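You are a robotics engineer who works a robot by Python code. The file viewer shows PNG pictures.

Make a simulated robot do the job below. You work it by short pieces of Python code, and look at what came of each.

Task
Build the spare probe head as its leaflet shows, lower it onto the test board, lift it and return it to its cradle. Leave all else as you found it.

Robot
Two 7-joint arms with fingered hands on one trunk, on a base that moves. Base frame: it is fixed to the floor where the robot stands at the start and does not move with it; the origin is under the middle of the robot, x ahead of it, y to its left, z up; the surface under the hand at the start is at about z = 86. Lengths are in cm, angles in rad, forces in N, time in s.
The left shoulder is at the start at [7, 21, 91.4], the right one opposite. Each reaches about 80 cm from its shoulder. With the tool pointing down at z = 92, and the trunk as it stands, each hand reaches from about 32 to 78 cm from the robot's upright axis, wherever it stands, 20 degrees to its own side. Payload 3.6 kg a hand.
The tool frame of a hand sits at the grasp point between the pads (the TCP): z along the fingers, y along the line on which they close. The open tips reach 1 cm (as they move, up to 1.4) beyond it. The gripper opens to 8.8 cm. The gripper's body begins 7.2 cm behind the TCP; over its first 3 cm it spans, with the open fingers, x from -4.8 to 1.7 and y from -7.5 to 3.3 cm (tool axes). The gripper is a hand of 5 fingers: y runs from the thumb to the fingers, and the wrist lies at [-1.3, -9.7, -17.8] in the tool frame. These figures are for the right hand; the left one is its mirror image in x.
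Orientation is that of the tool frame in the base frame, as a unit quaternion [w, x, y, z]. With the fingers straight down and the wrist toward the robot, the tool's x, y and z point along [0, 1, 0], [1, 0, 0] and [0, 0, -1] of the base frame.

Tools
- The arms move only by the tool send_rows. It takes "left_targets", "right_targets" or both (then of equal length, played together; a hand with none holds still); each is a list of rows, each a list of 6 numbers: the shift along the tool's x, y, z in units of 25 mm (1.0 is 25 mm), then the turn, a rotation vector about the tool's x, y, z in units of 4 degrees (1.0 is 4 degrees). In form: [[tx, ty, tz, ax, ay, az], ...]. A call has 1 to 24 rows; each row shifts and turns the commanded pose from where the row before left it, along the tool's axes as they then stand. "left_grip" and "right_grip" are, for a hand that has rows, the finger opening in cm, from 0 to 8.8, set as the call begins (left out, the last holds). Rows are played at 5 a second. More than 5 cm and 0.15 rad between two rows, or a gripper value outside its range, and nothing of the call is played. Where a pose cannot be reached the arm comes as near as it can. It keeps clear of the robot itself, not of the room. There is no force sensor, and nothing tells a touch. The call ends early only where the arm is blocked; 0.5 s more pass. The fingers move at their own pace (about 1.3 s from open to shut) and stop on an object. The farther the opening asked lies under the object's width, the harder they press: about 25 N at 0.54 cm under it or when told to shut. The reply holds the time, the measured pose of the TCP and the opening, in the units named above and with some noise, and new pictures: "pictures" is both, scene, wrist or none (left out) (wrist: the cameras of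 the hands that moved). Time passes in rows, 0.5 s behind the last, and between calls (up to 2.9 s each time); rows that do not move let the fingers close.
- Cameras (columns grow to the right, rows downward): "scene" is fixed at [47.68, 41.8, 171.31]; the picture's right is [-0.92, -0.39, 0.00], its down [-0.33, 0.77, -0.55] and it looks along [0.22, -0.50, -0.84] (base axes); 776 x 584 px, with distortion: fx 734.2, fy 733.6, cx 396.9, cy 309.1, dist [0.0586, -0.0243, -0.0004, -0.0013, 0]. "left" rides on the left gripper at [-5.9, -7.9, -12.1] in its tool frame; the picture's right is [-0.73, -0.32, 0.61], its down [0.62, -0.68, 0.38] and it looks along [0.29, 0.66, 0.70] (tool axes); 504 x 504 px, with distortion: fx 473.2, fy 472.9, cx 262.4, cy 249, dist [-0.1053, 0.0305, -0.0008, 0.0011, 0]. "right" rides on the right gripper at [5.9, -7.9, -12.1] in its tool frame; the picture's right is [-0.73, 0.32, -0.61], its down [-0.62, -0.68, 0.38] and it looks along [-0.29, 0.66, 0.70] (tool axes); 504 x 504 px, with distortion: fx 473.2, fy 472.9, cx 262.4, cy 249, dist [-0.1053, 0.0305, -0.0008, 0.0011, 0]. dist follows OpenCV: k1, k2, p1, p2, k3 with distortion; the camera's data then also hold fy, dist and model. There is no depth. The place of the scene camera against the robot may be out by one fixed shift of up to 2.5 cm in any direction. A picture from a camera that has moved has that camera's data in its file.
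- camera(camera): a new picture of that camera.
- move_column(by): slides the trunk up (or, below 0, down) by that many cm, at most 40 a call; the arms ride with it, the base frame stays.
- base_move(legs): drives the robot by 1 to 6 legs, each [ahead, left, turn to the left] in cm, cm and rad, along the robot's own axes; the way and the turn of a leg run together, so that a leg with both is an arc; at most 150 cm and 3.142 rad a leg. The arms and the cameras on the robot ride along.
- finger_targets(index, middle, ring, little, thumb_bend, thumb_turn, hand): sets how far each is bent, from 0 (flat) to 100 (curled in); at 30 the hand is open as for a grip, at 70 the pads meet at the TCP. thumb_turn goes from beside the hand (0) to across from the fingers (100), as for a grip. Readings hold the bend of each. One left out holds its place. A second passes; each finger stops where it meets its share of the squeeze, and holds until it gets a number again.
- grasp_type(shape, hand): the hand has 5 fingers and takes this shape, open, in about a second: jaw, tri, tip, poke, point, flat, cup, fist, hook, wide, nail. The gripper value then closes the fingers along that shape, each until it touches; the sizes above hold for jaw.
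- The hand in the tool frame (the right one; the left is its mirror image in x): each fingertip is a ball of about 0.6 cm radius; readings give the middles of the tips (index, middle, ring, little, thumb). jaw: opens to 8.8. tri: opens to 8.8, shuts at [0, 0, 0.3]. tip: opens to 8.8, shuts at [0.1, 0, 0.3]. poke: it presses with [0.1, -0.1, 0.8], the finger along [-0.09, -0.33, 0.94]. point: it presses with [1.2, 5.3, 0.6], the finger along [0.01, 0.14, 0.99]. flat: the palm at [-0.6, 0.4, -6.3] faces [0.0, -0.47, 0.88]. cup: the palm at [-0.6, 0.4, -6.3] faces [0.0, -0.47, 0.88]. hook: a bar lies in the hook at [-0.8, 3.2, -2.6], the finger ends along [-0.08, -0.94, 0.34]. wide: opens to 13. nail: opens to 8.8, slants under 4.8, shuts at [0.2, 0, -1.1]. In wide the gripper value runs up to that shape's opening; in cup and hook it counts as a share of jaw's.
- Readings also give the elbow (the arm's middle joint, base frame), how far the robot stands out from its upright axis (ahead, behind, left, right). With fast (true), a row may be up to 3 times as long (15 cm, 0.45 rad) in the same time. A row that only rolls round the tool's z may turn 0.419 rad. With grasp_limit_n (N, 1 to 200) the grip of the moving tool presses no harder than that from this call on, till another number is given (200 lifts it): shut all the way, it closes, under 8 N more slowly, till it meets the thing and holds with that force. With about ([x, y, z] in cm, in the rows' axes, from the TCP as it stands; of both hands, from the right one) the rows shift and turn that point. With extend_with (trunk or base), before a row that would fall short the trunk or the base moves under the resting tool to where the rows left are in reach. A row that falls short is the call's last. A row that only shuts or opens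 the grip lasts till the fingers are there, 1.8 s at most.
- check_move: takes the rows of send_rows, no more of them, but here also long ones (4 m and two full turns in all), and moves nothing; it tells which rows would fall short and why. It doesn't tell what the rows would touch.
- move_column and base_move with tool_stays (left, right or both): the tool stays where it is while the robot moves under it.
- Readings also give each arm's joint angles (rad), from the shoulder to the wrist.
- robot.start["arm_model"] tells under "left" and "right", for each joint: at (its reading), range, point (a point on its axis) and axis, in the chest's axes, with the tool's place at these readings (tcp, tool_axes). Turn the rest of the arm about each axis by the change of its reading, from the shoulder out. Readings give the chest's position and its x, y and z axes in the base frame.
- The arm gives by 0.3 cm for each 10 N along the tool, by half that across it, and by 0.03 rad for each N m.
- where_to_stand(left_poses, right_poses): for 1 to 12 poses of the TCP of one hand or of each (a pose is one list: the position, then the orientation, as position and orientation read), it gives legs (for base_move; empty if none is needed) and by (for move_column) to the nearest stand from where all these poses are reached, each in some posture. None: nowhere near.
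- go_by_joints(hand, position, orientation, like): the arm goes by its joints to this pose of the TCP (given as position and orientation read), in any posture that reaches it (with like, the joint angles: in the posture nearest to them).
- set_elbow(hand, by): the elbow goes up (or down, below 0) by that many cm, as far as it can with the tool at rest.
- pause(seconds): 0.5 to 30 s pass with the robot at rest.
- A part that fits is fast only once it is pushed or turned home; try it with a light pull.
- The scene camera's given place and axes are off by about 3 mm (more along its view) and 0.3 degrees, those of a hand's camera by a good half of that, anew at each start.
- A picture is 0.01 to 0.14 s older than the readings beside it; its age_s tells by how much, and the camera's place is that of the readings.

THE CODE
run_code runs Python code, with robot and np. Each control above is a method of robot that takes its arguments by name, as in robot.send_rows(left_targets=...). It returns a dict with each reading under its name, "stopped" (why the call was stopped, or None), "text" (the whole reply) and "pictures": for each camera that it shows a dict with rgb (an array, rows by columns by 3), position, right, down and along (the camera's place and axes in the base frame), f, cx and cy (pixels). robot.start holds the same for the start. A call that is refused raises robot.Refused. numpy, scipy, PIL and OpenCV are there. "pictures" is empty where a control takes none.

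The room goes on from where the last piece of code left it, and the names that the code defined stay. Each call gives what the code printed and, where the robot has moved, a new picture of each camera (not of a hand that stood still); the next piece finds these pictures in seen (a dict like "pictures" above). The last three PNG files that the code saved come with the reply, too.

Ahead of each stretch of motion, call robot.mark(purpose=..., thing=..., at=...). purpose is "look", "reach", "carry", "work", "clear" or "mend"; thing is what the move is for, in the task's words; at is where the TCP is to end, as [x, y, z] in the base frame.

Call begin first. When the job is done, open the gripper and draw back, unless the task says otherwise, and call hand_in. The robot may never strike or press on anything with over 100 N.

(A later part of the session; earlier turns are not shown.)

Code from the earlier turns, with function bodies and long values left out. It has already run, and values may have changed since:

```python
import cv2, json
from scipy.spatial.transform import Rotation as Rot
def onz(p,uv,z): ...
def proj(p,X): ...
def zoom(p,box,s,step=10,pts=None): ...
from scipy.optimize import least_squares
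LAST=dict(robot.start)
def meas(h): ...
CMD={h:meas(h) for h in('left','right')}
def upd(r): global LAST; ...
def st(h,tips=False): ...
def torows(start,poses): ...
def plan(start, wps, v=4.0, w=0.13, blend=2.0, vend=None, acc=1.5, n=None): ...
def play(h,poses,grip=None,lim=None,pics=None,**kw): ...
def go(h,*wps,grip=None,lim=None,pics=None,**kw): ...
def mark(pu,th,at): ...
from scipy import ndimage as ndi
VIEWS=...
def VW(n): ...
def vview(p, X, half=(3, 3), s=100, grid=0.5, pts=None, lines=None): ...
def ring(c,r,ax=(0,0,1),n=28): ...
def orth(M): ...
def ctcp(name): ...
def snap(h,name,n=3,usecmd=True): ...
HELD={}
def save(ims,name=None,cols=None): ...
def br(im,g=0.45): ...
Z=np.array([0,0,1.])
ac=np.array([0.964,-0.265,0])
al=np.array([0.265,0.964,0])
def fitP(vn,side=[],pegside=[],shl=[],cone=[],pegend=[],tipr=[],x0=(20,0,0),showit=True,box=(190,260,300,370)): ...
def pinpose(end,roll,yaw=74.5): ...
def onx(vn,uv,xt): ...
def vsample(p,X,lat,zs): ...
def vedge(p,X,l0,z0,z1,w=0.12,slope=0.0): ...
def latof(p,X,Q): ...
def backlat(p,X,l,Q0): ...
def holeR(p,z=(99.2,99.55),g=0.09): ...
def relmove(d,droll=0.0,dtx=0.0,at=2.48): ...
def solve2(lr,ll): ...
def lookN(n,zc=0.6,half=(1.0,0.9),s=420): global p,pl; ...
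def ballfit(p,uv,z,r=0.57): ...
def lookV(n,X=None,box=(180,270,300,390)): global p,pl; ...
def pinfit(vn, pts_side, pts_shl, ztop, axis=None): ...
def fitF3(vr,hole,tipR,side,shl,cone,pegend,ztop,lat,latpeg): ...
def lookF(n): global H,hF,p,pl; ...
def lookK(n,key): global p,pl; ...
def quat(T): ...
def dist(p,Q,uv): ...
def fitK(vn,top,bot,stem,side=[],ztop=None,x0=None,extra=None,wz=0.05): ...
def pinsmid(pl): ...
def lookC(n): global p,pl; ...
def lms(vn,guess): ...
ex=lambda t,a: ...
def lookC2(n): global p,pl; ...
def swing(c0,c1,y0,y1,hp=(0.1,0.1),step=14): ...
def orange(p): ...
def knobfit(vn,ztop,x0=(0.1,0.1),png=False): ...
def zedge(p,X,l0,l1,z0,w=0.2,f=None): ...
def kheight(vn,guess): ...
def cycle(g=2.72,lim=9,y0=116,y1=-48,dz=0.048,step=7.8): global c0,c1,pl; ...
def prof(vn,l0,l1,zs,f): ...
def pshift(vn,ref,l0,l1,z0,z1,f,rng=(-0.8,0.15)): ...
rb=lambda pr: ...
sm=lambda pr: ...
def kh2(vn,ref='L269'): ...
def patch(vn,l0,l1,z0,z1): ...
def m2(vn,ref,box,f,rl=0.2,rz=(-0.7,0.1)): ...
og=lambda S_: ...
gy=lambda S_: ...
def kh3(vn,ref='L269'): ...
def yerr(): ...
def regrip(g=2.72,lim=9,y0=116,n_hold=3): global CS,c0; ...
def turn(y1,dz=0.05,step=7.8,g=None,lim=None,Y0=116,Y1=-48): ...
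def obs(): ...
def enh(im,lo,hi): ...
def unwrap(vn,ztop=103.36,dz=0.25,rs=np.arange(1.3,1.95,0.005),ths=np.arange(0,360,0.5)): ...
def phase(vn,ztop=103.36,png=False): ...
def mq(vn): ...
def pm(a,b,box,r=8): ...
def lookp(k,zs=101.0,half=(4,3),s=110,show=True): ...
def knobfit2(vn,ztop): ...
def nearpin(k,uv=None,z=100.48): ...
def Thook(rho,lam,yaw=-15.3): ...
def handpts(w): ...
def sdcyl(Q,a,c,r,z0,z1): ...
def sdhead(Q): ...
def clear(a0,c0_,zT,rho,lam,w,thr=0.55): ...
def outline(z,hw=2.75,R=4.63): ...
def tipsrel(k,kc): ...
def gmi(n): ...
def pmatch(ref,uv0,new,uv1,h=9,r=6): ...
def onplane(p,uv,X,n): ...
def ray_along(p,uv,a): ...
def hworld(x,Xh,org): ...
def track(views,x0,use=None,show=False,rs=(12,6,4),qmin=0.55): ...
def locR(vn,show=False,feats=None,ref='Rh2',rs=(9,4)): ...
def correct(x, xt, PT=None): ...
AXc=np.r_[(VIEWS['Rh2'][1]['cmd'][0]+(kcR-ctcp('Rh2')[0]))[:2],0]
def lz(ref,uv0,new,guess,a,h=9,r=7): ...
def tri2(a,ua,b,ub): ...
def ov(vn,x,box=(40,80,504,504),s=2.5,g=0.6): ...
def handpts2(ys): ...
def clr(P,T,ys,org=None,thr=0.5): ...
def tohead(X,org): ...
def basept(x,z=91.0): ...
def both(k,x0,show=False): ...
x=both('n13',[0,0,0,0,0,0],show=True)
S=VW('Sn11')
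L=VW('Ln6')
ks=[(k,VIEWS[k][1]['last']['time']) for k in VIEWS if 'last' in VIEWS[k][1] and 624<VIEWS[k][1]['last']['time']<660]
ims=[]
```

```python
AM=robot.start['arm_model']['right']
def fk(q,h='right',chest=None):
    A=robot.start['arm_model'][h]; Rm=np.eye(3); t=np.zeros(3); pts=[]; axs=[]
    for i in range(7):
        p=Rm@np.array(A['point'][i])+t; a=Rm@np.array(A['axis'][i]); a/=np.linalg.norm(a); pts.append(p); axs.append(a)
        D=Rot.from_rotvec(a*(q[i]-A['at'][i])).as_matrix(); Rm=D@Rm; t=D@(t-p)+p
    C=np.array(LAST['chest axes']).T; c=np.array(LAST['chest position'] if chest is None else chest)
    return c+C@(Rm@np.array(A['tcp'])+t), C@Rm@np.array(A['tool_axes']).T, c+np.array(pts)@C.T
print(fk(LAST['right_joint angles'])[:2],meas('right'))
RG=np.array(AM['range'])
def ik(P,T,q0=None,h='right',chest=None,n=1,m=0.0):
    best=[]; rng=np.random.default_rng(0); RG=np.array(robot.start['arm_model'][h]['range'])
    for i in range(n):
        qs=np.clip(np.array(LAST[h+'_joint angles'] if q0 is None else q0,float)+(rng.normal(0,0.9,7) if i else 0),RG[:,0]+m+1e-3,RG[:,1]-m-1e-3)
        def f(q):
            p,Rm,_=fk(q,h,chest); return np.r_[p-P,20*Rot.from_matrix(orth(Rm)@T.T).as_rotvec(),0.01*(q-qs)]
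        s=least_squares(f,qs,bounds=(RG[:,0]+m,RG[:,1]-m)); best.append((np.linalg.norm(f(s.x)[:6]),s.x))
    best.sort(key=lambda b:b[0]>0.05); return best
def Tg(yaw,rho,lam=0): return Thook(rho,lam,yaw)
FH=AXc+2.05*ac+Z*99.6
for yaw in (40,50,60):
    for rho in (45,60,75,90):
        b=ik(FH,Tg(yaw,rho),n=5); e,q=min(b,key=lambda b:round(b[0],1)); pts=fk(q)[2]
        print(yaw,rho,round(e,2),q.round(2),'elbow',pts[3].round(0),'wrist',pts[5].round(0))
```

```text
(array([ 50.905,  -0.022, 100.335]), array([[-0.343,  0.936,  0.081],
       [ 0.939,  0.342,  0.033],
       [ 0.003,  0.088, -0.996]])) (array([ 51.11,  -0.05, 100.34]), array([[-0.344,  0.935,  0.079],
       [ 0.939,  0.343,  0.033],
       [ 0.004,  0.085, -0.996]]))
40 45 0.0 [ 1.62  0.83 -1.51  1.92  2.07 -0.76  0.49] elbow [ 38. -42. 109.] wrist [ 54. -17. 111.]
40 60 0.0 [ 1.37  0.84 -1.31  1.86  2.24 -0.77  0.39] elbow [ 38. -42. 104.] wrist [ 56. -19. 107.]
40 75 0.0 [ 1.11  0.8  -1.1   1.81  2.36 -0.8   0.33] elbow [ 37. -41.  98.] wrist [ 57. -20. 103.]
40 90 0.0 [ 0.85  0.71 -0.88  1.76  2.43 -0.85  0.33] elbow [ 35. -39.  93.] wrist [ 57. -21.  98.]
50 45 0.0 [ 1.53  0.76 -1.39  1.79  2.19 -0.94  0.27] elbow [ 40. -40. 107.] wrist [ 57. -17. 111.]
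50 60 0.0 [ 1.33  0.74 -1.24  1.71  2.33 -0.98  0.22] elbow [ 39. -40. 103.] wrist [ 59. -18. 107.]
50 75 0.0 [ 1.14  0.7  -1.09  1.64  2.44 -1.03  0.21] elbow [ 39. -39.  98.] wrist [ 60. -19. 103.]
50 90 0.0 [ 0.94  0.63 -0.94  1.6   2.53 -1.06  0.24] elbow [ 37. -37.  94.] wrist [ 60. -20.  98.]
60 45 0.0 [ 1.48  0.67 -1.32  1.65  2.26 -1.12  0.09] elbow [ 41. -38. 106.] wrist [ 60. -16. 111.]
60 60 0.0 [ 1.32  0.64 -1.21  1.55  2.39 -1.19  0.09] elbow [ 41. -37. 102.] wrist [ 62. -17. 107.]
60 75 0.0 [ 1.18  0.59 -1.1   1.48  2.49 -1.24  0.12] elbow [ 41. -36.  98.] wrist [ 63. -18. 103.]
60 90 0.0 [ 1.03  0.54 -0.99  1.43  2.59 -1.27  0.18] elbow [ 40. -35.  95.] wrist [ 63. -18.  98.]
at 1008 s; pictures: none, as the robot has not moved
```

```python
PINC=np.array([60.62,-4.53,86.63])
def scan(P,T,q0=None,tag=''):
    b=ik(P,T,q0,n=1); e,q=b[0]
    if e>0.05: b=ik(P,T,q0,n=6); e,q=min(b,key=lambda b:round(b[0],1))
    pts=fk(q)[2]; print(tag,round(e,2),q.round(2),'elbow',pts[3].round(0),'wrist',pts[5].round(0)); return q
for yaw in (100,115,127,137): q=scan(PINC,Tg(yaw,0),tag=f'pick {yaw}')
for X in ([53,-22,86.6],[55,-19,86.6],[70,-12,87.3]):
    for yaw in (125,137,150): scan(np.array(X),Tg(yaw,0),q,tag=f'put {X} {yaw}')
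    for yaw in (-55,-43,-30):
        for rho in (0,-20): scan(np.array(X),Tg(yaw,rho),tag=f'take {X} {yaw} {rho}')
for yaw in (65,70,75):
    for rho in (60,70,80,90): scan(FH,Tg(yaw,rho),[1.2,0.6,-1.1,1.5,2.5,-1.2,0.1],tag=f'ins {yaw} {rho}')
```

```text
pick 100 0.0 [ 1.46  0.55 -1.49  1.44  1.99 -1.17 -0.97] elbow [ 43. -35. 105.] wrist [ 64. -14. 104.]
pick 115 0.0 [ 1.43  0.46 -1.43  1.29  2.04 -1.37 -1.24] elbow [ 44. -32. 104.] wrist [ 66. -13. 104.]
pick 127 0.0 [ 1.57  0.39 -1.67  1.17  2.25 -1.41 -1.52] elbow [ 45. -30. 107.] wrist [ 67. -11. 104.]
pick 137 0.0 [ 1.95  0.08 -2.57  1.07 -0.02  1.33  1.03] elbow [ 45. -22. 117.] wrist [ 69. -10. 104.]
put [53, -22, 86.6] 125 0.0 [ 2.15  0.74 -2.57  1.64 -0.4   1.17  1.17] elbow [ 37. -40. 119.] wrist [ 60. -29. 104.]
put [53, -22, 86.6] 137 0.0 [ 2.13  0.66 -2.57  1.58 -0.41  1.28  1.01] elbow [ 38. -39. 119.] wrist [ 61. -28. 104.]
put [53, -22, 86.6] 150 0.0 [ 2.11  0.59 -2.57  1.54 -0.44  1.37  0.84] elbow [ 39. -37. 119.] wrist [ 62. -26. 104.]
take [53, -22, 86.6] -55 0 0.0 [ 2.2   0.62 -2.41  2.22  1.28 -1.41  2.47] elbow [ 38. -37. 121.] wrist [ 46. -15. 104.]
take [53, -22, 86.6] -55 -20 0.0 [ 2.23  0.34 -2.52  1.98  1.64 -1.41  2.17] elbow [ 40. -30. 124.] wrist [ 51. -11. 104.]
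take [53, -22, 86.6] -43 0 0.0 [ 2.17  0.74 -2.37  2.28  1.13 -1.41  2.29] elbow [ 36. -40. 119.] wrist [ 45. -16. 104.]
take [53, -22, 86.6] -43 -20 0.0 [ 2.22  0.41 -2.48  2.08  1.47 -1.41  2.09] elbow [ 40. -32. 123.] wrist [ 49. -12. 104.]
take [53, -22, 86.6] -30 0 0.0 [ 2.16  0.84 -2.36  2.33  1.   -1.33  2.08] elbow [ 35. -42. 118.] wrist [ 44. -18. 104.]
take [53, -22, 86.6] -30 -20 0.0 [ 2.2   0.51 -2.44  2.18  1.28 -1.41  1.97] elbow [ 39. -34. 122.] wrist [ 47. -13. 104.]
put [55, -19, 86.6] 125 0.0 [ 2.12  0.61 -2.57  1.56 -0.31  1.15  1.15] elbow [ 39. -37. 119.] wrist [ 62. -26. 104.]
put [55, -19, 86.6] 137 0.0 [ 2.1   0.54 -2.57  1.49 -0.32  1.27  0.99] elbow [ 40. -35. 119.] wrist [ 63. -25. 104.]
put [55, -19, 86.6] 150 0.0 [ 2.08  0.47 -2.57  1.44 -0.35  1.38  0.83] elbow [ 41. -33. 119.] wrist [ 64. -23. 104.]
take [55, -19, 86.6] -55 0 0.0 [ 2.15  0.52 -2.35  2.12  1.34 -1.41  2.47] elbow [ 40. -34. 121.] wrist [ 48. -12. 104.]
take [55, -19, 86.6] -55 -20 0.0 [ 2.19  0.24 -2.49  1.86  1.71 -1.41  2.14] elbow [ 41. -27. 123.] wrist [ 53.  -8. 104.]
take [55, -19, 86.6] -43 0 0.0 [ 2.13  0.61 -2.33  2.18  1.19 -1.38  2.31] elbow [ 39. -37. 120.] wrist [ 47. -13. 104.]
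take [55, -19, 86.6] -43 -20 0.0 [ 2.18  0.32 -2.44  1.96  1.53 -1.41  2.07] elbow [ 41. -29. 123.] wrist [ 51.  -9. 104.]
take [55, -19, 86.6] -30 0 0.0 [ 2.13  0.7  -2.32  2.24  1.06 -1.31  2.12] elbow [ 37. -39. 119.] wrist [ 46. -15. 104.]
take [55, -19, 86.6] -30 -20 0.0 [ 2.16  0.41 -2.39  2.07  1.34 -1.41  1.96] elbow [ 41. -31. 122.] wrist [ 49. -10. 104.]
put [70, -12, 87.3] 125 2.39 [ 1.82  0.16 -2.57  0.71 -0.04  1.41  1.07] elbow [ 46. -24. 113.] wrist [ 73. -19. 105.]
put [70, -12, 87.3] 137 3.88 [ 1.85  0.16 -2.57  0.77 -0.11  1.41  0.92] elbow [ 45. -24. 114.] wrist [ 73. -18. 106.]
put [70, -12, 87.3] 150 5.28 [ 1.88  0.15 -2.57  0.83 -0.19  1.41  0.76] elbow [ 45. -24. 114.] wrist [ 72. -16. 106.]
take [70, -12, 87.3] -55 0 0.0 [ 1.91  0.19 -2.21  1.32  1.46 -1.39  2.06] elbow [ 45. -25. 116.] wrist [ 63.  -5. 105.]
take [70, -12, 87.3] -55 -20 1.0 [ 1.94 -0.11 -2.57  0.97  1.92 -1.41  1.66] elbow [ 45. -16. 116.] wrist [ 67.  -2. 105.]
take [70, -12, 87.3] -43 0 0.0 [ 1.94  0.26 -2.22  1.43  1.37 -1.28  1.95] elbow [ 44. -26. 117.] wrist [ 62.  -6. 105.]
take [70, -12, 87.3] -43 -20 0.0 [ 1.92 -0.03 -2.43  1.06  1.71 -1.41  1.58] elbow [ 45. -18. 116.] wrist [ 66.  -2. 104.]
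take [70, -12, 87.3] -30 0 0.0 [ 1.95  0.33 -2.22  1.52  1.29 -1.16  1.8 ] elbow [ 44. -29. 117.] wrist [ 61.  -8. 105.]
take [70, -12, 87.3] -30 -20 0.0 [ 1.89  0.12 -2.24  1.24  1.43 -1.4   1.51] elbow [ 45. -22. 115.] wrist [ 64.  -3. 104.]
ins 65 60 0.0 [ 1.3   0.57 -1.16  1.47  2.38 -1.31  0.05] elbow [ 42. -35. 101.] wrist [ 63. -16. 107.]
ins 65 70 0.0 [ 1.24  0.55 -1.14  1.41  2.48 -1.33  0.07] elbow [ 42. -35. 100.] wrist [ 64. -17. 104.]
ins 65 80 0.0 [ 1.17  0.53 -1.11  1.37  2.58 -1.35  0.09] elbow [ 41. -34.  98.] wrist [ 65. -17. 101.]
ins 65 90 0.0 [ 1.11  0.51 -1.09  1.34  2.67 -1.36  0.12] elbow [ 41. -34.  96.] wrist [ 65. -17.  98.]
ins 70 60 0.0 [ 1.32  0.52 -1.16  1.39  2.4  -1.4  -0.  ] elbow [ 43. -34. 102.] wrist [ 65. -15. 107.]
ins 70 70 0.0 [ 1.3   0.51 -1.21  1.33  2.55 -1.41 -0.01] elbow [ 43. -33. 101.] wrist [ 66. -16. 104.]
ins 70 80 0.0 [ 1.3   0.5  -1.31  1.28  2.73 -1.41 -0.03] elbow [ 43. -33. 101.] wrist [ 66. -16. 101.]
ins 70 90 0.16 [ 1.26  0.5  -1.34  1.26  2.86 -1.41 -0.01] elbow [ 42. -33. 100.] wrist [ 66. -16.  98.]
ins 75 60 0.0 [ 1.48  0.5  -1.42  1.31  2.6  -1.41 -0.17] elbow [ 44. -33. 105.] wrist [ 66. -14. 107.]
ins 75 70 0.2 [ 1.54  0.49 -1.61  1.25  2.86 -1.41 -0.24] elbow [ 44. -33. 106.] wrist [ 67. -15. 105.]
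ins 75 80 1.07 [ 1.41  0.5  -1.49  1.27  2.86 -1.41 -0.13] elbow [ 43. -33. 103.] wrist [ 66. -15. 102.]
ins 75 90 1.65 [ 1.27  0.5  -1.36  1.27  2.86 -1.41 -0.01] elbow [ 43. -33. 100.] wrist [ 66. -15.  99.]
at 1008 s; pictures: none, as the robot has not moved
```

```python
def dirv(a): return np.array([np.cos(np.radians(a)),np.sin(np.radians(a)),0])
XP=AXc+7.0*ac-21.5*al+Z*86.9; print(XP)
P0,T0=CMD['right']
T1=Tg(117,0)
def chk2(wps):
    r=robot.check_move(right_targets=torows(CMD['right'],wps)); print(r['text'].split('right fingertips')[0]); return r
a=[(P0+Z*5,T0),(PINC+Z*17,Tg(70,0)),(PINC+Z*9,T1),(PINC+Z*0.3,T1)]
chk2(a)
for y1 in (120,126,132):
    print(y1); chk2(a+[(XP,Tg(y1,0))])
for y2 in (-40,-48,-55):
    print(y2); chk2(a+[(XP,Tg(122,0)),(XP+Z*4,Tg(122,0)),(XP+Z*4,Tg(40,0)),(XP+Z*4,Tg(y2,0)),(XP-Z*1.5,Tg(y2,0))])
for y3,rho in ((62,95),(66,95),(66,88),(70,88)):
    print(y3,rho); chk2(a+[(XP,Tg(122,0)),(XP+Z*4,Tg(122,0)),(XP+Z*4,Tg(40,0)),(XP+Z*4,Tg(-45,0)),(XP-Z*1.5,Tg(-45,0)),(XP+Z*8,Tg(0,20)),(FH+5*ac-8*al+Z*2,Tg(45,70)),(FH+4*ac+Z*1,Tg(y3,rho)),(FH-1.2*ac,Tg(y3,rho))])
```

```text
[ 51.949 -22.752  86.9  ]
every row is in reach

120
every row is in reach

126
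every row is in reach

132
every row is in reach

-40
every row is in reach

-48
every row is in reach

-55
every row is in reach

62 95
every row is in reach

66 95
right hand would fall short: row 12 (row 12: joint 5, 6 at its end (1 is at the shoulder); short by 1.3 cm and 0.087 rad; another posture of the arm reaches the last pose; with extend_with the robot looks for a place from which the rows are in reach)

66 88
right hand would fall short: row 12 (row 12: joint 5, 6 at its end (1 is at the shoulder); short by 1.0 cm and 0.07 rad; another posture of the arm reaches the last pose; with extend_with the robot looks for a place from which the rows are in reach)

70 88
right hand would fall short: row 12, 13 (row 12: joint 5, 6 at its end (1 is at the shoulder); short by 2.1 cm and 0.14 rad; another posture of the arm reaches the last pose; with extend_with the robot looks for a place from which the rows are in reach)
at 1008 s; pictures: scene
```

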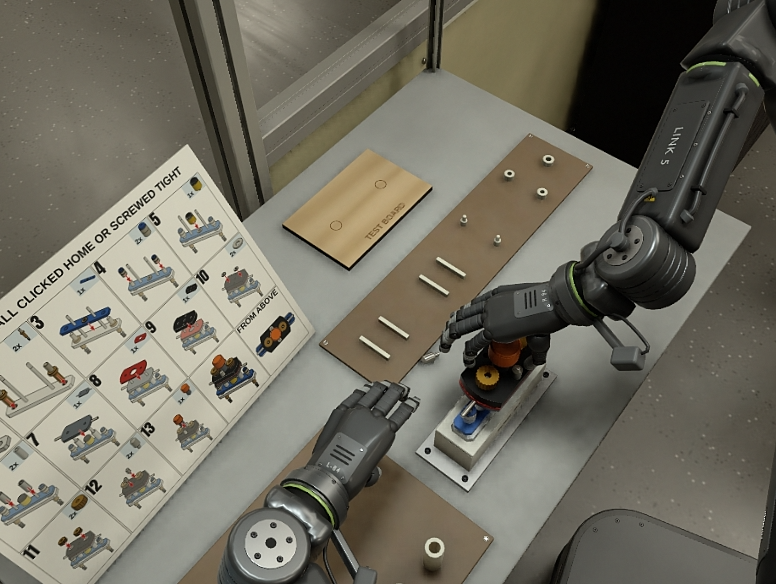

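```python
T1=Tg(122,0); ax=dirv(47.4); nn=dirv(137.4)
TH0=PINC-1.45*nn-0.2*ax   # thumb ball at the start of the rake
PA=TH0+1.65*T1[:,1]; PA[2]=87.7
chk2([(P0+Z*5,T0),(PINC+Z*17,Tg(70,0)),(PA+Z*9,T1),(PA,T1),(PA-Z+1.6*nn,T1),(XP,Tg(130,0))])
mark('mend','steel pin',PA)
go('right',(P0+Z*5.2,T0),v=2.5)
upd(robot.grasp_type(shape='tri',hand='right'))
go('right',(np.array([57,-3,104.5]),Tg(65,0)),(PA+Z*9,Tg(112,0)),(PA+Z*1.6,T1),v=4,w=0.14,grip=2.1,lim=8)
snap('right','Rm1',6); snap('left','Lm1',10,usecmd=False); st('right',True)
def pinpts(c,a,n=12):
    a=np.array(a)/np.linalg.norm(a)
    return np.vstack([ring(c-a*0.68,0.6,a,n),ring(c+a*0.68,0.6,a,n),ring(c-a*1.40,0.28,a,8),ring(c+a*1.2,0.22,a,6)])
save([br(zoom(VW('Rm1'),(130,240,330,440),4.5,20,pts=proj(VW('Rm1'),pinpts(PINC,ax))),0.7),br(zoom(VW('Lm1'),(310,300,420,410),8,20,pts=proj(VW('Lm1'),pinpts(PINC,ax))),0.7)])
```

```text
every row is in reach

right t 1014.2 p [60.79 -4.2  89.34] yaw 122.2 err [0.112 0.059 0.04 ] rot [0.09 0.5  0.16] w 2.2 q [1.656, 0.414, -1.723, 1.223, 2.33, -1.361, -1.429] cz 107.33
  tips [[0.68, 1.62, 0.33], [-0.75, 1.68, 0.31], [-2.12, -0.59, -4.76], [-3.07, -0.72, -5.19], [0.0, -1.71, 0.3]] bend [60.0, 60.0, 95.0, 96.0, 60.0, 100.0]
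at 1014 s; pictures: scene, right, p0485.png
```

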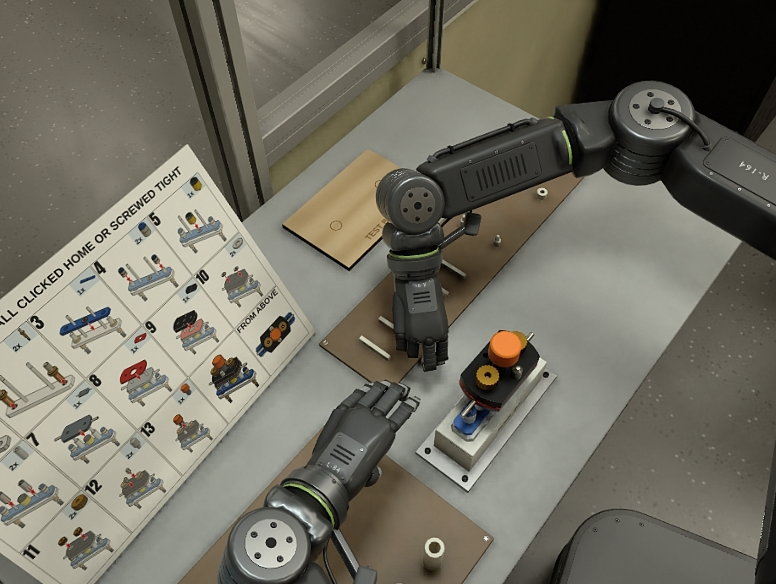

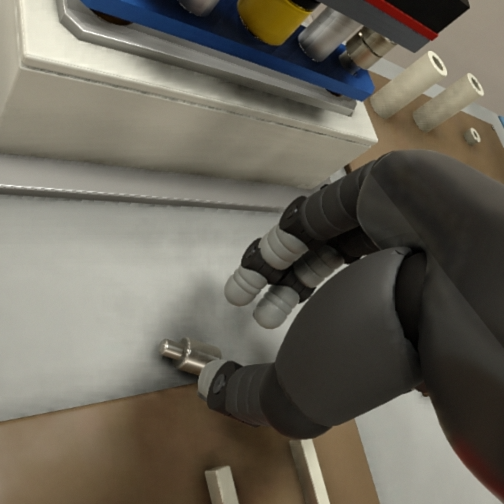

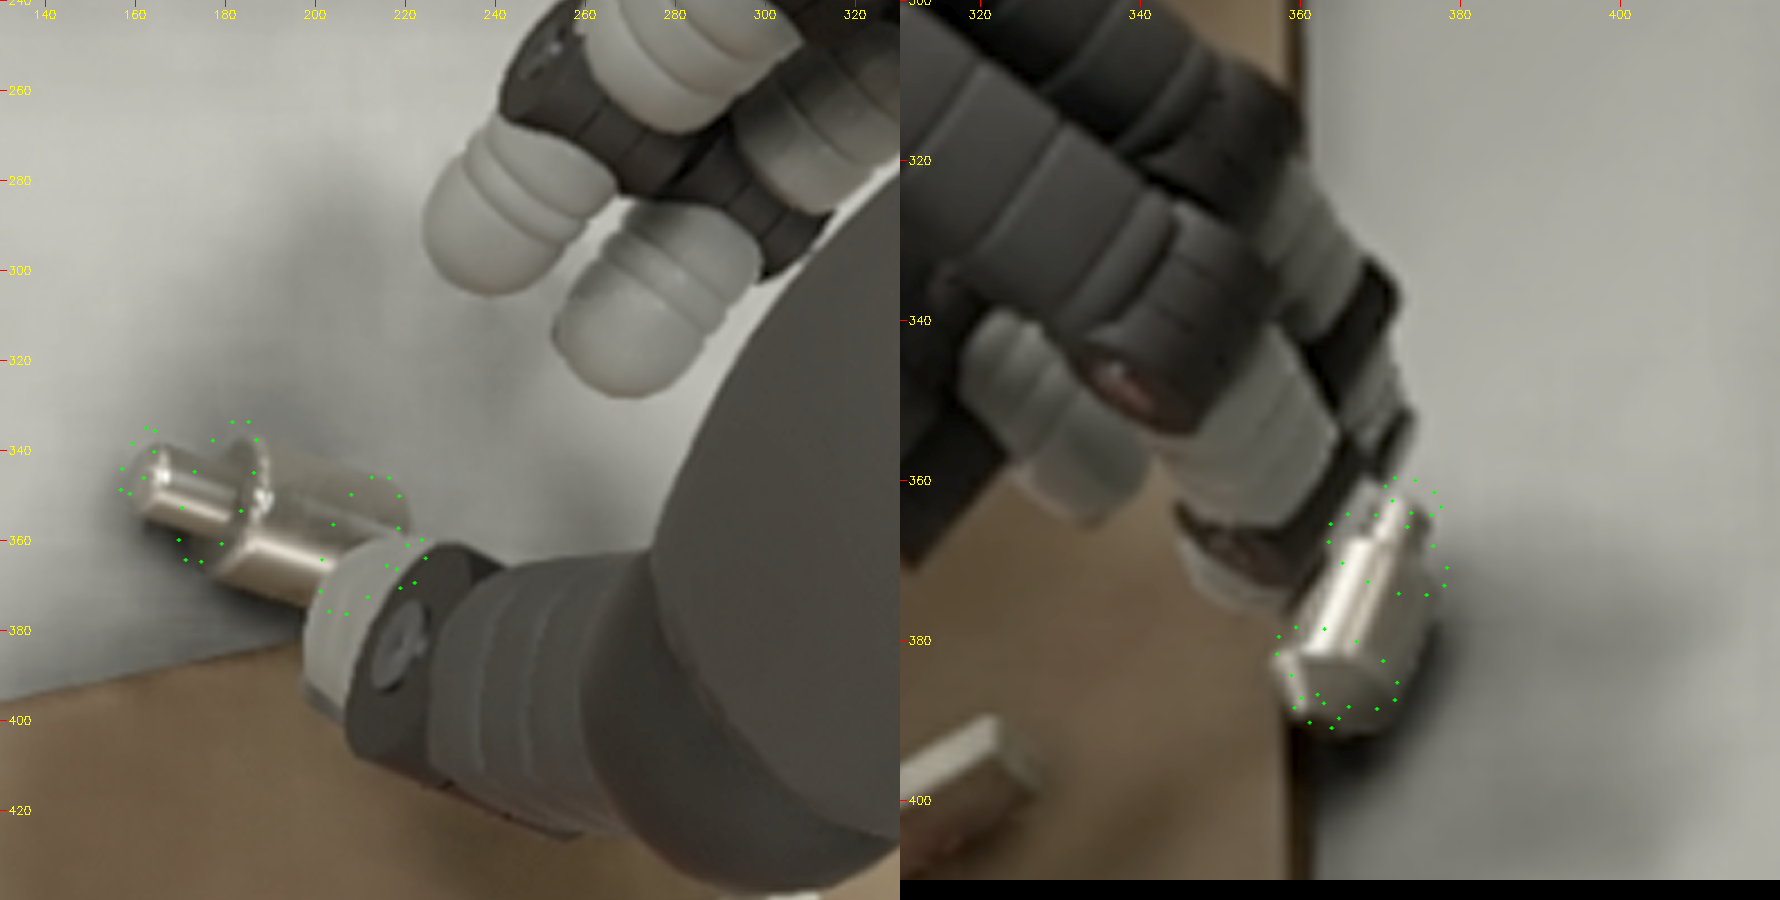

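```python
def rk(s,zb): 
    P=PA+s*nn+ax*0.2*min(s/1.5,1); P[2]=zb+0.3; return P
mark('mend','steel pin',rk(1.8,86.66))
ps=plan(CMD['right'],[(rk(0,87.38),T1)],v=1.0)+[(rk(s,z),T1) for s,z in ((0.15,87.36),(0.35,87.34),(0.53,87.31),(0.7,87.25),(0.85,87.14),(1.0,87.0),(1.2,86.87),(1.4,86.78),(1.6,86.71),(1.73,86.67),(1.8,86.66))]
play('right',ps)
snap('right','Rm2',6); snap('left','Lm2',10,usecmd=False); st('right',True)
c2=PINC+1.55*nn
save([br(zoom(VW('Rm2'),(150,240,350,440),4.5,20,pts=proj(VW('Rm2'),pinpts(c2,ax))),0.7),br(zoom(VW('Lm2'),(330,310,440,420),8,20,pts=proj(VW('Lm2'),pinpts(c2,ax))),0.7)])
```

```text
right t 1017.5 p [59.37 -2.89 87.06] yaw 121.9 err [-0.118  0.004  0.1  ] rot [-0.06  0.22 -0.06] w 2.24 q [1.634, 0.408, -1.756, 1.286, 2.314, -1.278, -1.407] cz 107.28
  tips [[0.68, 1.62, 0.33], [-0.75, 1.68, 0.31], [-2.12, -0.59, -4.76], [-3.07, -0.72, -5.19], [-0.16, -1.85, 0.32]] bend [60.0, 60.0, 95.0, 96.0, 60.0, 100.0]
at 1018 s; pictures: scene, right, p0486.png
```

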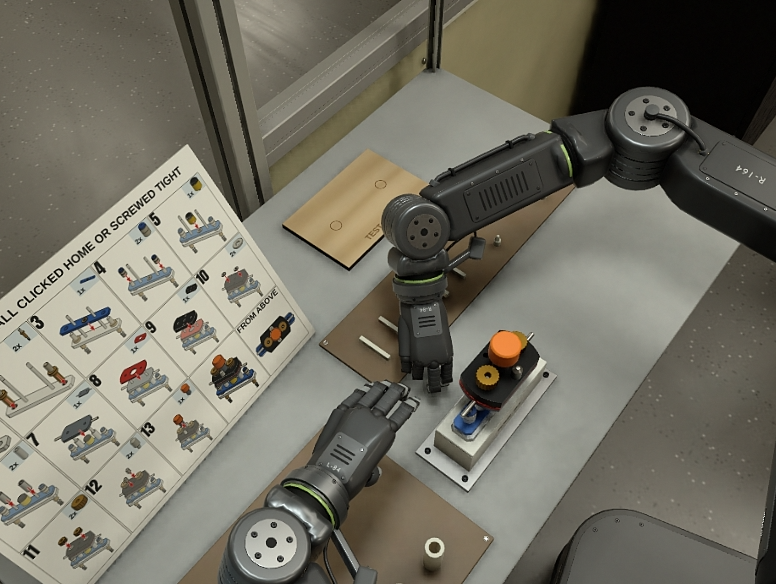

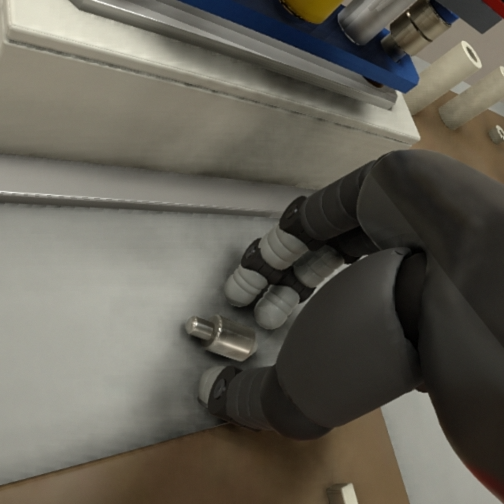

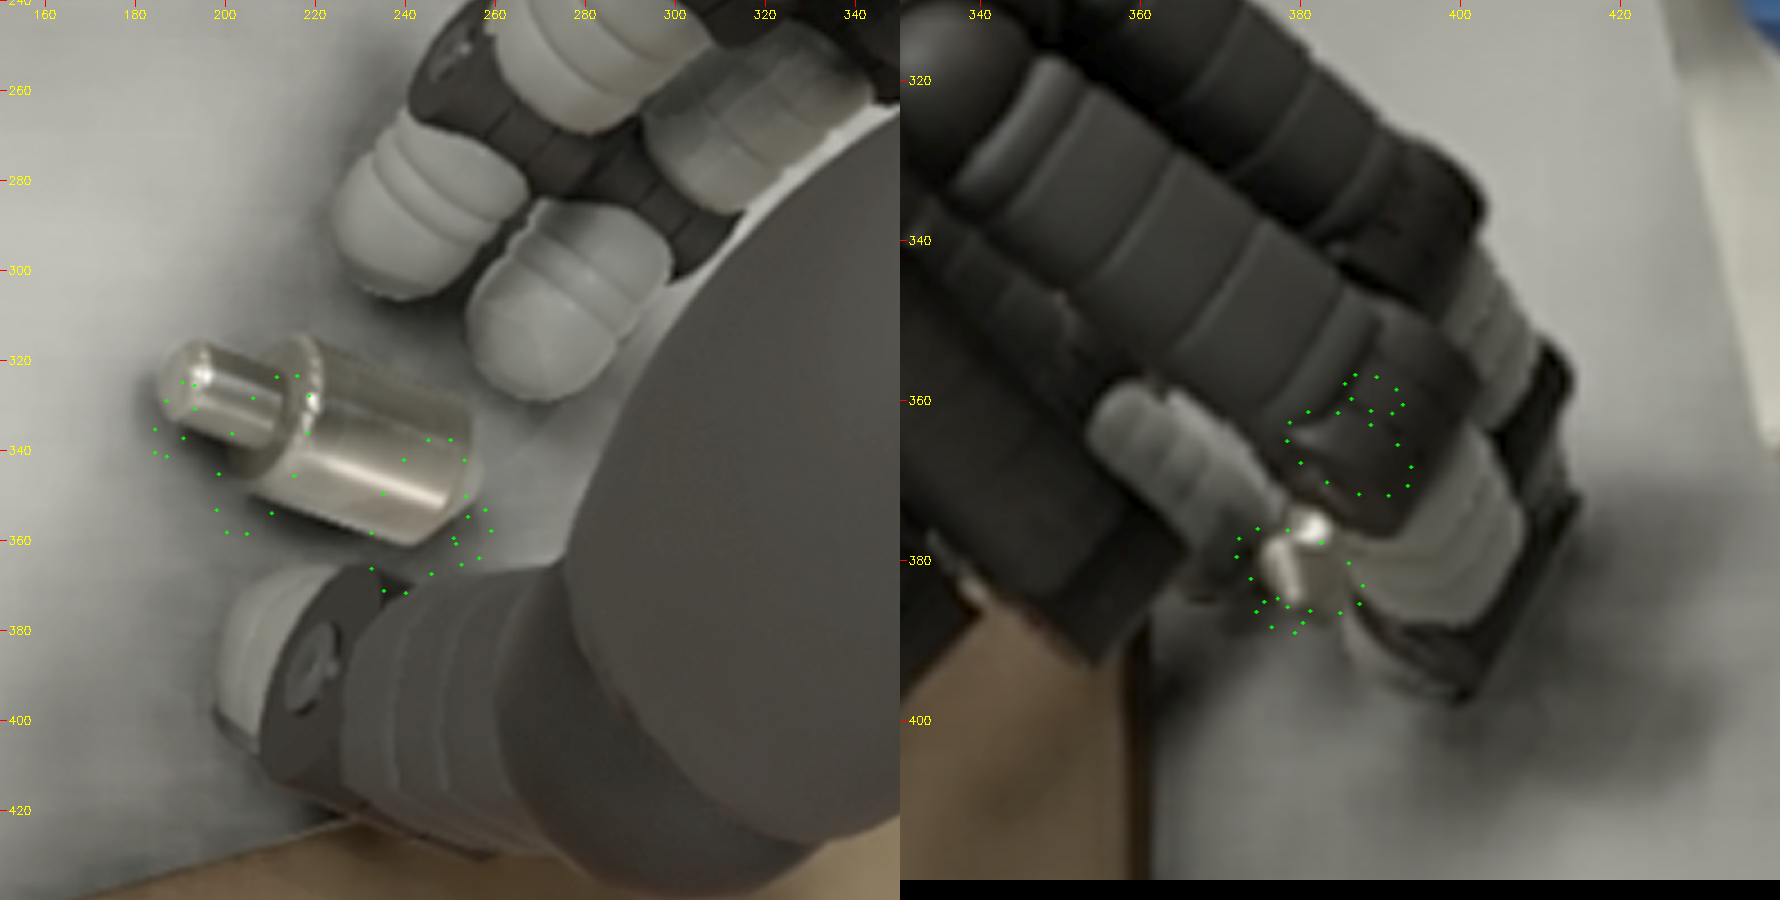

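```python
def pinfit(vn,c0,a0,free=False,rs=(8,4,2.5),skip=None,show=False):
    # edge fit of the pin's outline; lying on the table unless free
    p=VW(vn); G=ndi.gaussian_filter(np.log(p['rgb'].astype(np.float32).mean(2)+12),0.8); c=np.array(c0,float); a=np.array(a0,float); a/=np.linalg.norm(a)
    def outline(c,a):
        v=p['position']-c; e=np.cross(a,v); e/=np.linalg.norm(e); w=np.cross(e,a); Q=[];N=[]
        for sg in (1,-1):
            for t in np.linspace(-0.55,0.55,7): Q.append(c+a*t+sg*0.6*e); N.append(sg*e)
            for t in (-1.25,-1.1,-0.95): Q.append(c+a*t+sg*0.3*e); N.append(sg*e)
        s=np.sign(v@a)
        for th in np.radians([-50,-25,0,25,50]):
            d=np.cos(th)*w*s+np.sin(th)*e; Q.append(c-a*1.42+0.26*d); N.append(-a*np.cos(th)+np.sin(th)*e)
        return np.array(Q),np.array(N)
    for r in rs:
        Q,N=outline(c,a); U=proj(p,Q); n2=proj(p,Q+0.05*N)-U; n2/=np.linalg.norm(n2,axis=1)[:,None]; obs=[]
        for i in range(len(Q)):
            if skip is not None and skip(U[i]): continue
            s=np.arange(-r,r+.01,0.25); uv=(U[i]+s[:,None]*n2[i]).astype(np.float32); v=cv2.remap(G,uv[None,:,0],uv[None,:,1],cv2.INTER_LINEAR)[0]; g=np.abs(np.gradient(v))*np.exp(-(s/r)**2*0.7); j=g.argmax()
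            if g[j]>0.006: obs.append((i,U[i]+s[j]*n2[i],n2[i]))
        ii=[o[0] for o in obs]; UU=np.array([o[1] for o in obs]); NN=np.array([o[2] for o in obs])
        def up(x): return c+[x[0],x[1],0],Rot.from_rotvec([0,0,x[2]]).as_matrix()@a
        f=lambda x:((proj(p,outline(*up(x))[0][ii])-UU)*NN).sum(1)
        x=least_squares(f,np.zeros(3),loss='cauchy',f_scale=0.8).x; res=np.abs(f(x)); c,a=up(x)
    return c,a,len(ii),float(np.median(res).round(2))
c,a,n_,r_=pinfit('Rm2',onz(VW('Rm2'),np.array([228.,338.5]),86.63),ax)
Pc,Tc=ctcp('Rm2'); print(c,np.degrees(np.arctan2(a[1],a[0])),n_,r_,'in tool',Tc.T@(c-Pc),Tc.T@a)
save([br(zoom(VW('Rm2'),(170,290,290,390),8,20,pts=proj(VW('Rm2'),pinpts(c,a))),0.7)])
```

```text
[59.338 -3.077 86.63 ] 50.50511634138818 24 0.17 in tool [ 0.19  -0.08   0.333] [-0.948  0.318 -0.003]
at 1018 s; pictures: p0487.png
```

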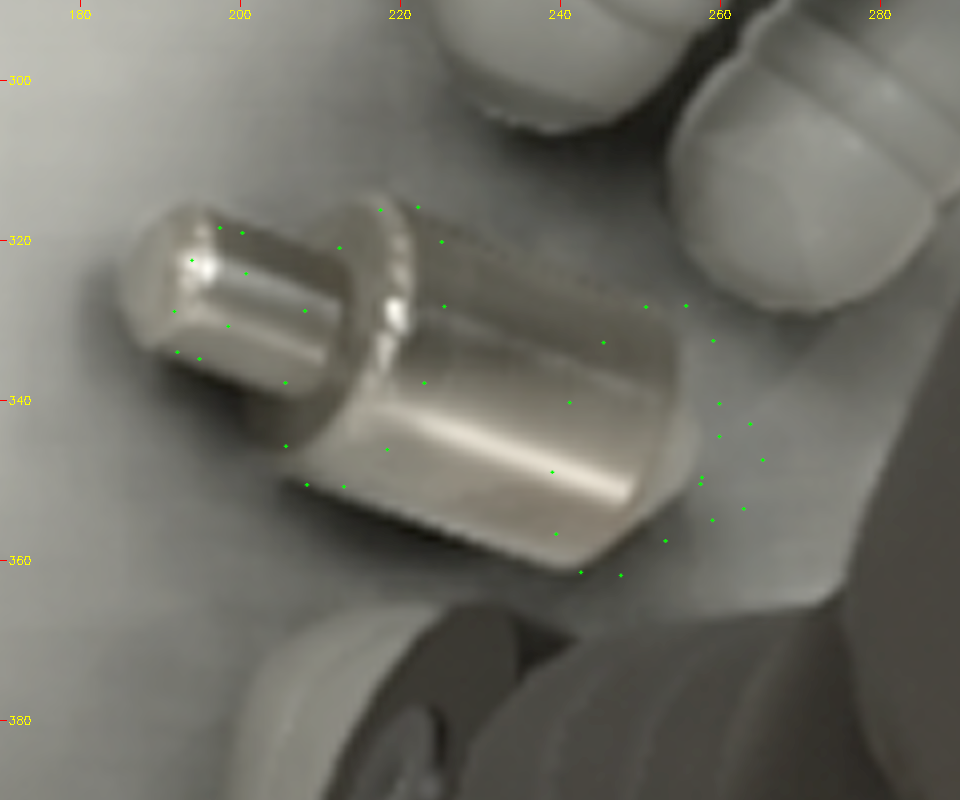

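```python
P,T=CMD['right']; P1=P+0.33*T[:,0]-0.08*T[:,1]-0.05*Z
mark('mend','steel pin',P1)
go('right',(P1,T),v=0.4)
play('right',[(P1,T)]*3,grip=0,lim=5)
st('right',True)
go('right',(P1+Z*0.45,T),v=0.3)
snap('right','Rm3',6); st('right',True)
save([br(zoom(VW('Rm3'),(170,260,310,400),6,20),0.7)])
```

```text
right t 1019.6 p [59.19 -3.09 87.14] yaw 122.0 err [-0.061  0.047  0.23 ] rot [-0.14  0.08  0.05] w 0.58 q [1.635, 0.421, -1.756, 1.307, 2.309, -1.274, -1.4] cz 107.5
  tips [[0.67, 0.76, 0.34], [-0.68, 1.0, 0.26], [-2.09, -0.6, -4.93], [-2.99, -0.81, -5.29], [-0.05, -1.19, 0.29]] bend [68.0, 66.0, 97.0, 97.0, 68.0, 100.0]
right t 1020.6 p [59.11 -3.12 87.39] yaw 122.0 err [-0.141  0.017  0.03 ] rot [-0.06  0.22  0.05] w 0.3 q [1.637, 0.426, -1.749, 1.311, 2.311, -1.279, -1.396] cz 107.5
  tips [[0.75, 0.71, 0.38], [-0.64, 1.03, 0.39], [-2.06, -0.51, -5.3], [-3.19, -0.62, -5.73], [-0.05, -1.19, 0.29]] bend [67.0, 66.0, 100.0, 100.0, 68.0, 100.0]
at 1021 s; pictures: scene, right, p0488.png
```

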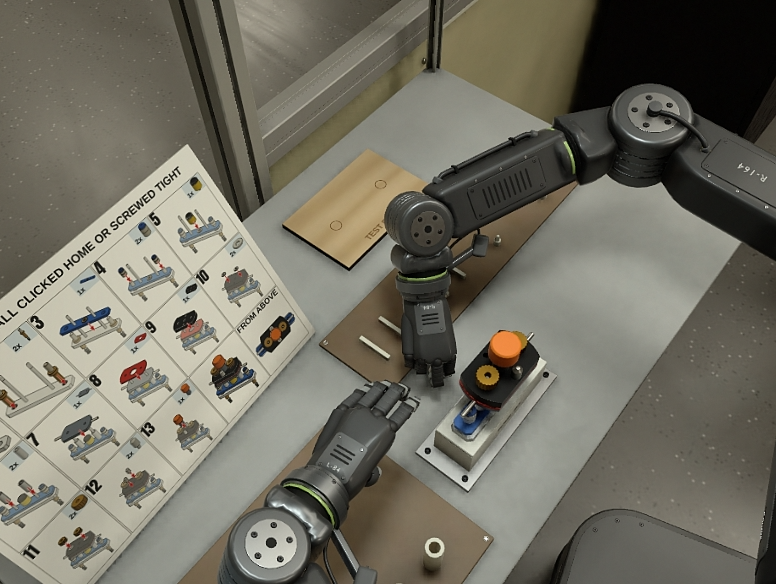

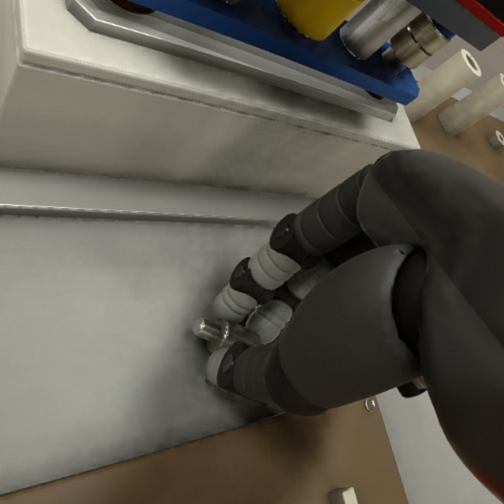

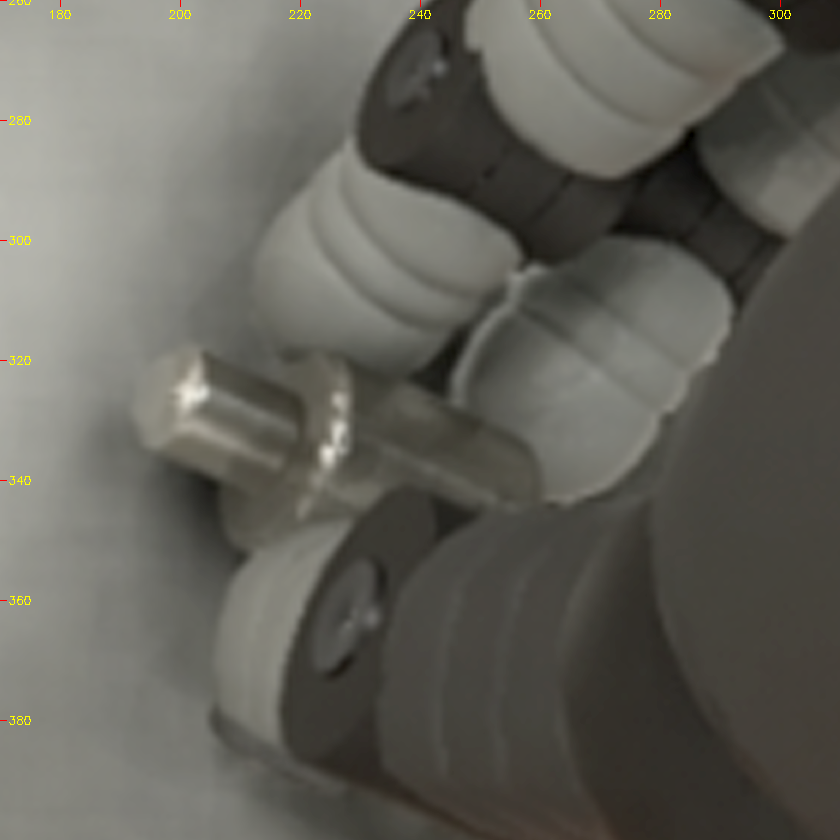

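```python
P,T=CMD['right']; T2=Tg(130,0); XP[2]=86.98
mark('mend','steel pin',XP)
go('right',(P-2*al-0.8*ac+Z*0.35,T),(XP+2*al+Z*0.7,T2),(XP+Z*0.15,T2),v=2.5,acc=0.7)
snap('right','Rm4',6); st('right',True)
save([br(zoom(VW('Rm3'),(170,260,310,400),6,20),0.7),br(zoom(VW('Rm4'),(170,260,310,400),6,20),0.7)])
```

```text
right t 1023.6 p [ 52.02 -22.8   87.12] yaw 129.9 err [ 0.071 -0.048 -0.01 ] rot [ 0.22  0.08 -0.12] w 0.44 q [1.824, 0.96, -2.0, 1.665, 2.356, -1.407, -1.744] cz 107.47
  tips [[0.75, 0.71, 0.38], [-0.64, 0.96, 0.35], [-2.1, -0.53, -5.16], [-3.19, -0.62, -5.73], [-0.06, -1.13, 0.29]] bend [67.0, 66.0, 100.0, 100.0, 68.0, 100.0]
at 1024 s; pictures: scene, right, p0489.png
```

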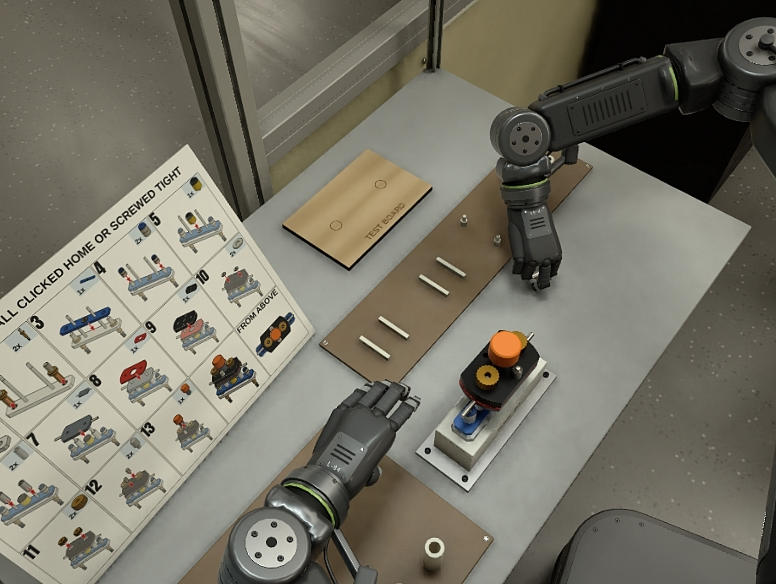

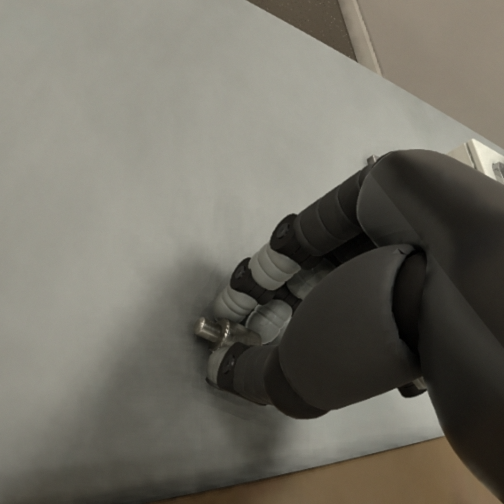

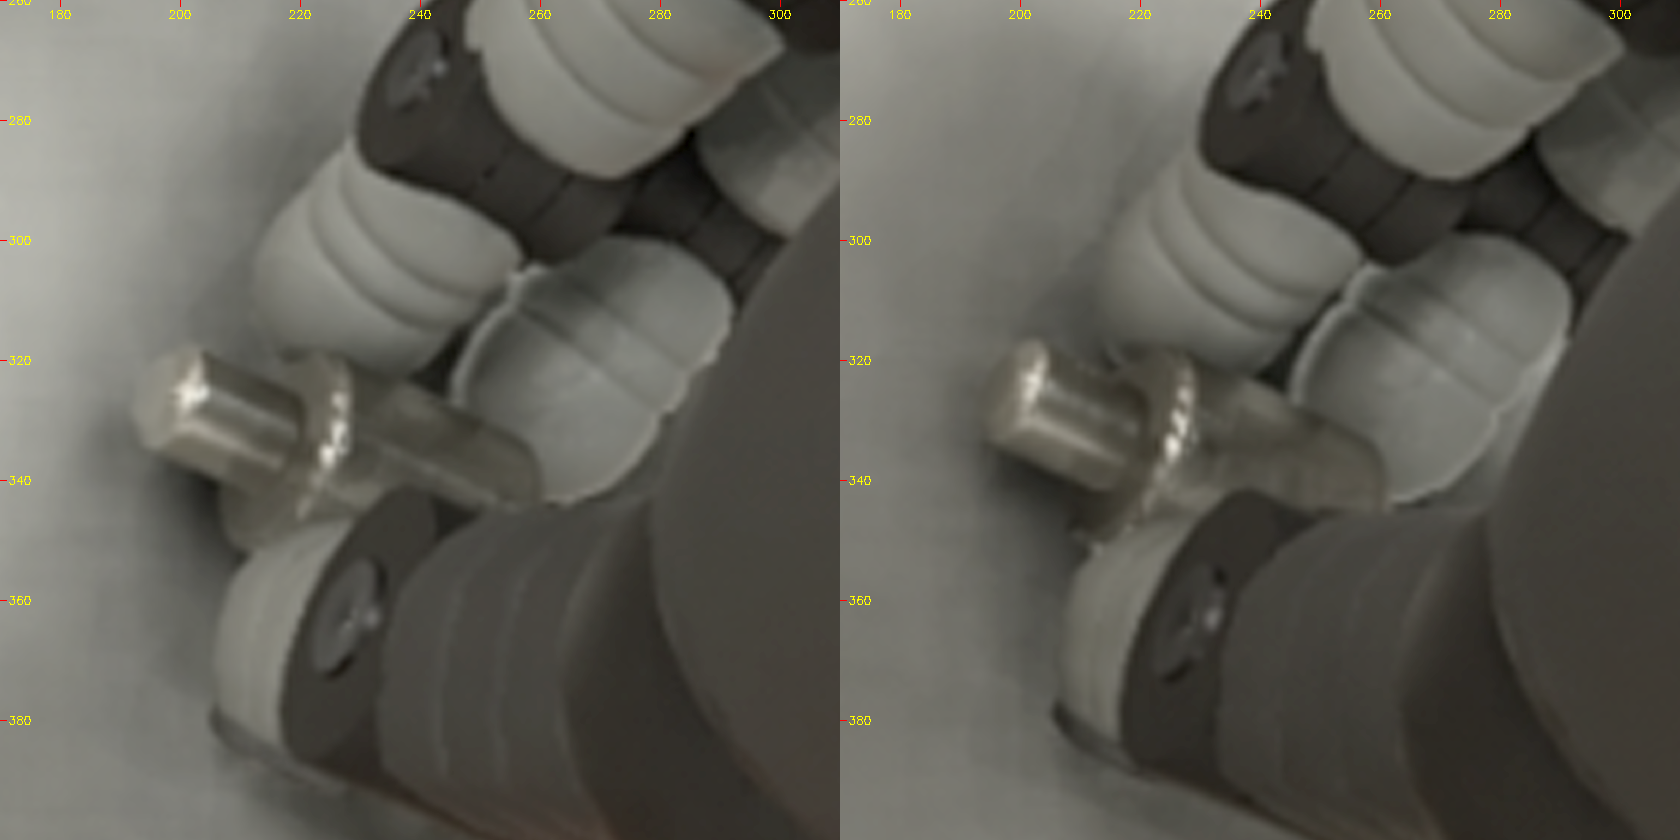

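```python
P,T=CMD['right']
mark('mend','steel pin',P+Z*3.5)
go('right',(P-Z*0.08,T),v=0.2)
play('right',[CMD['right']]*3,grip=1.7)
go('right',(P+Z*3.0,T),v=1.5)
snap('right','Rm5',6); snap('scene','Sm5',4); st('right',True)
save([br(zoom(VW('Rm5'),(100,260,300,440),5,20),0.7)])
```

```text
right t 1027.1 p [ 52.07 -22.9   90.2 ] yaw 129.9 err [ 0.121 -0.148  0.07 ] rot [ 0.18  0.19 -0.12] w 1.6 q [2.011, 0.925, -2.166, 1.667, 2.473, -1.407, -1.777] cz 107.34
  tips [[0.72, 1.46, 0.31], [-0.79, 1.52, 0.46], [-2.1, -0.56, -4.75], [-3.13, -0.68, -5.19], [0.0, -1.51, 0.19]] bend [62.0, 62.0, 95.0, 96.0, 62.0, 100.0]
at 1027 s; pictures: scene, right, p0490.png
```

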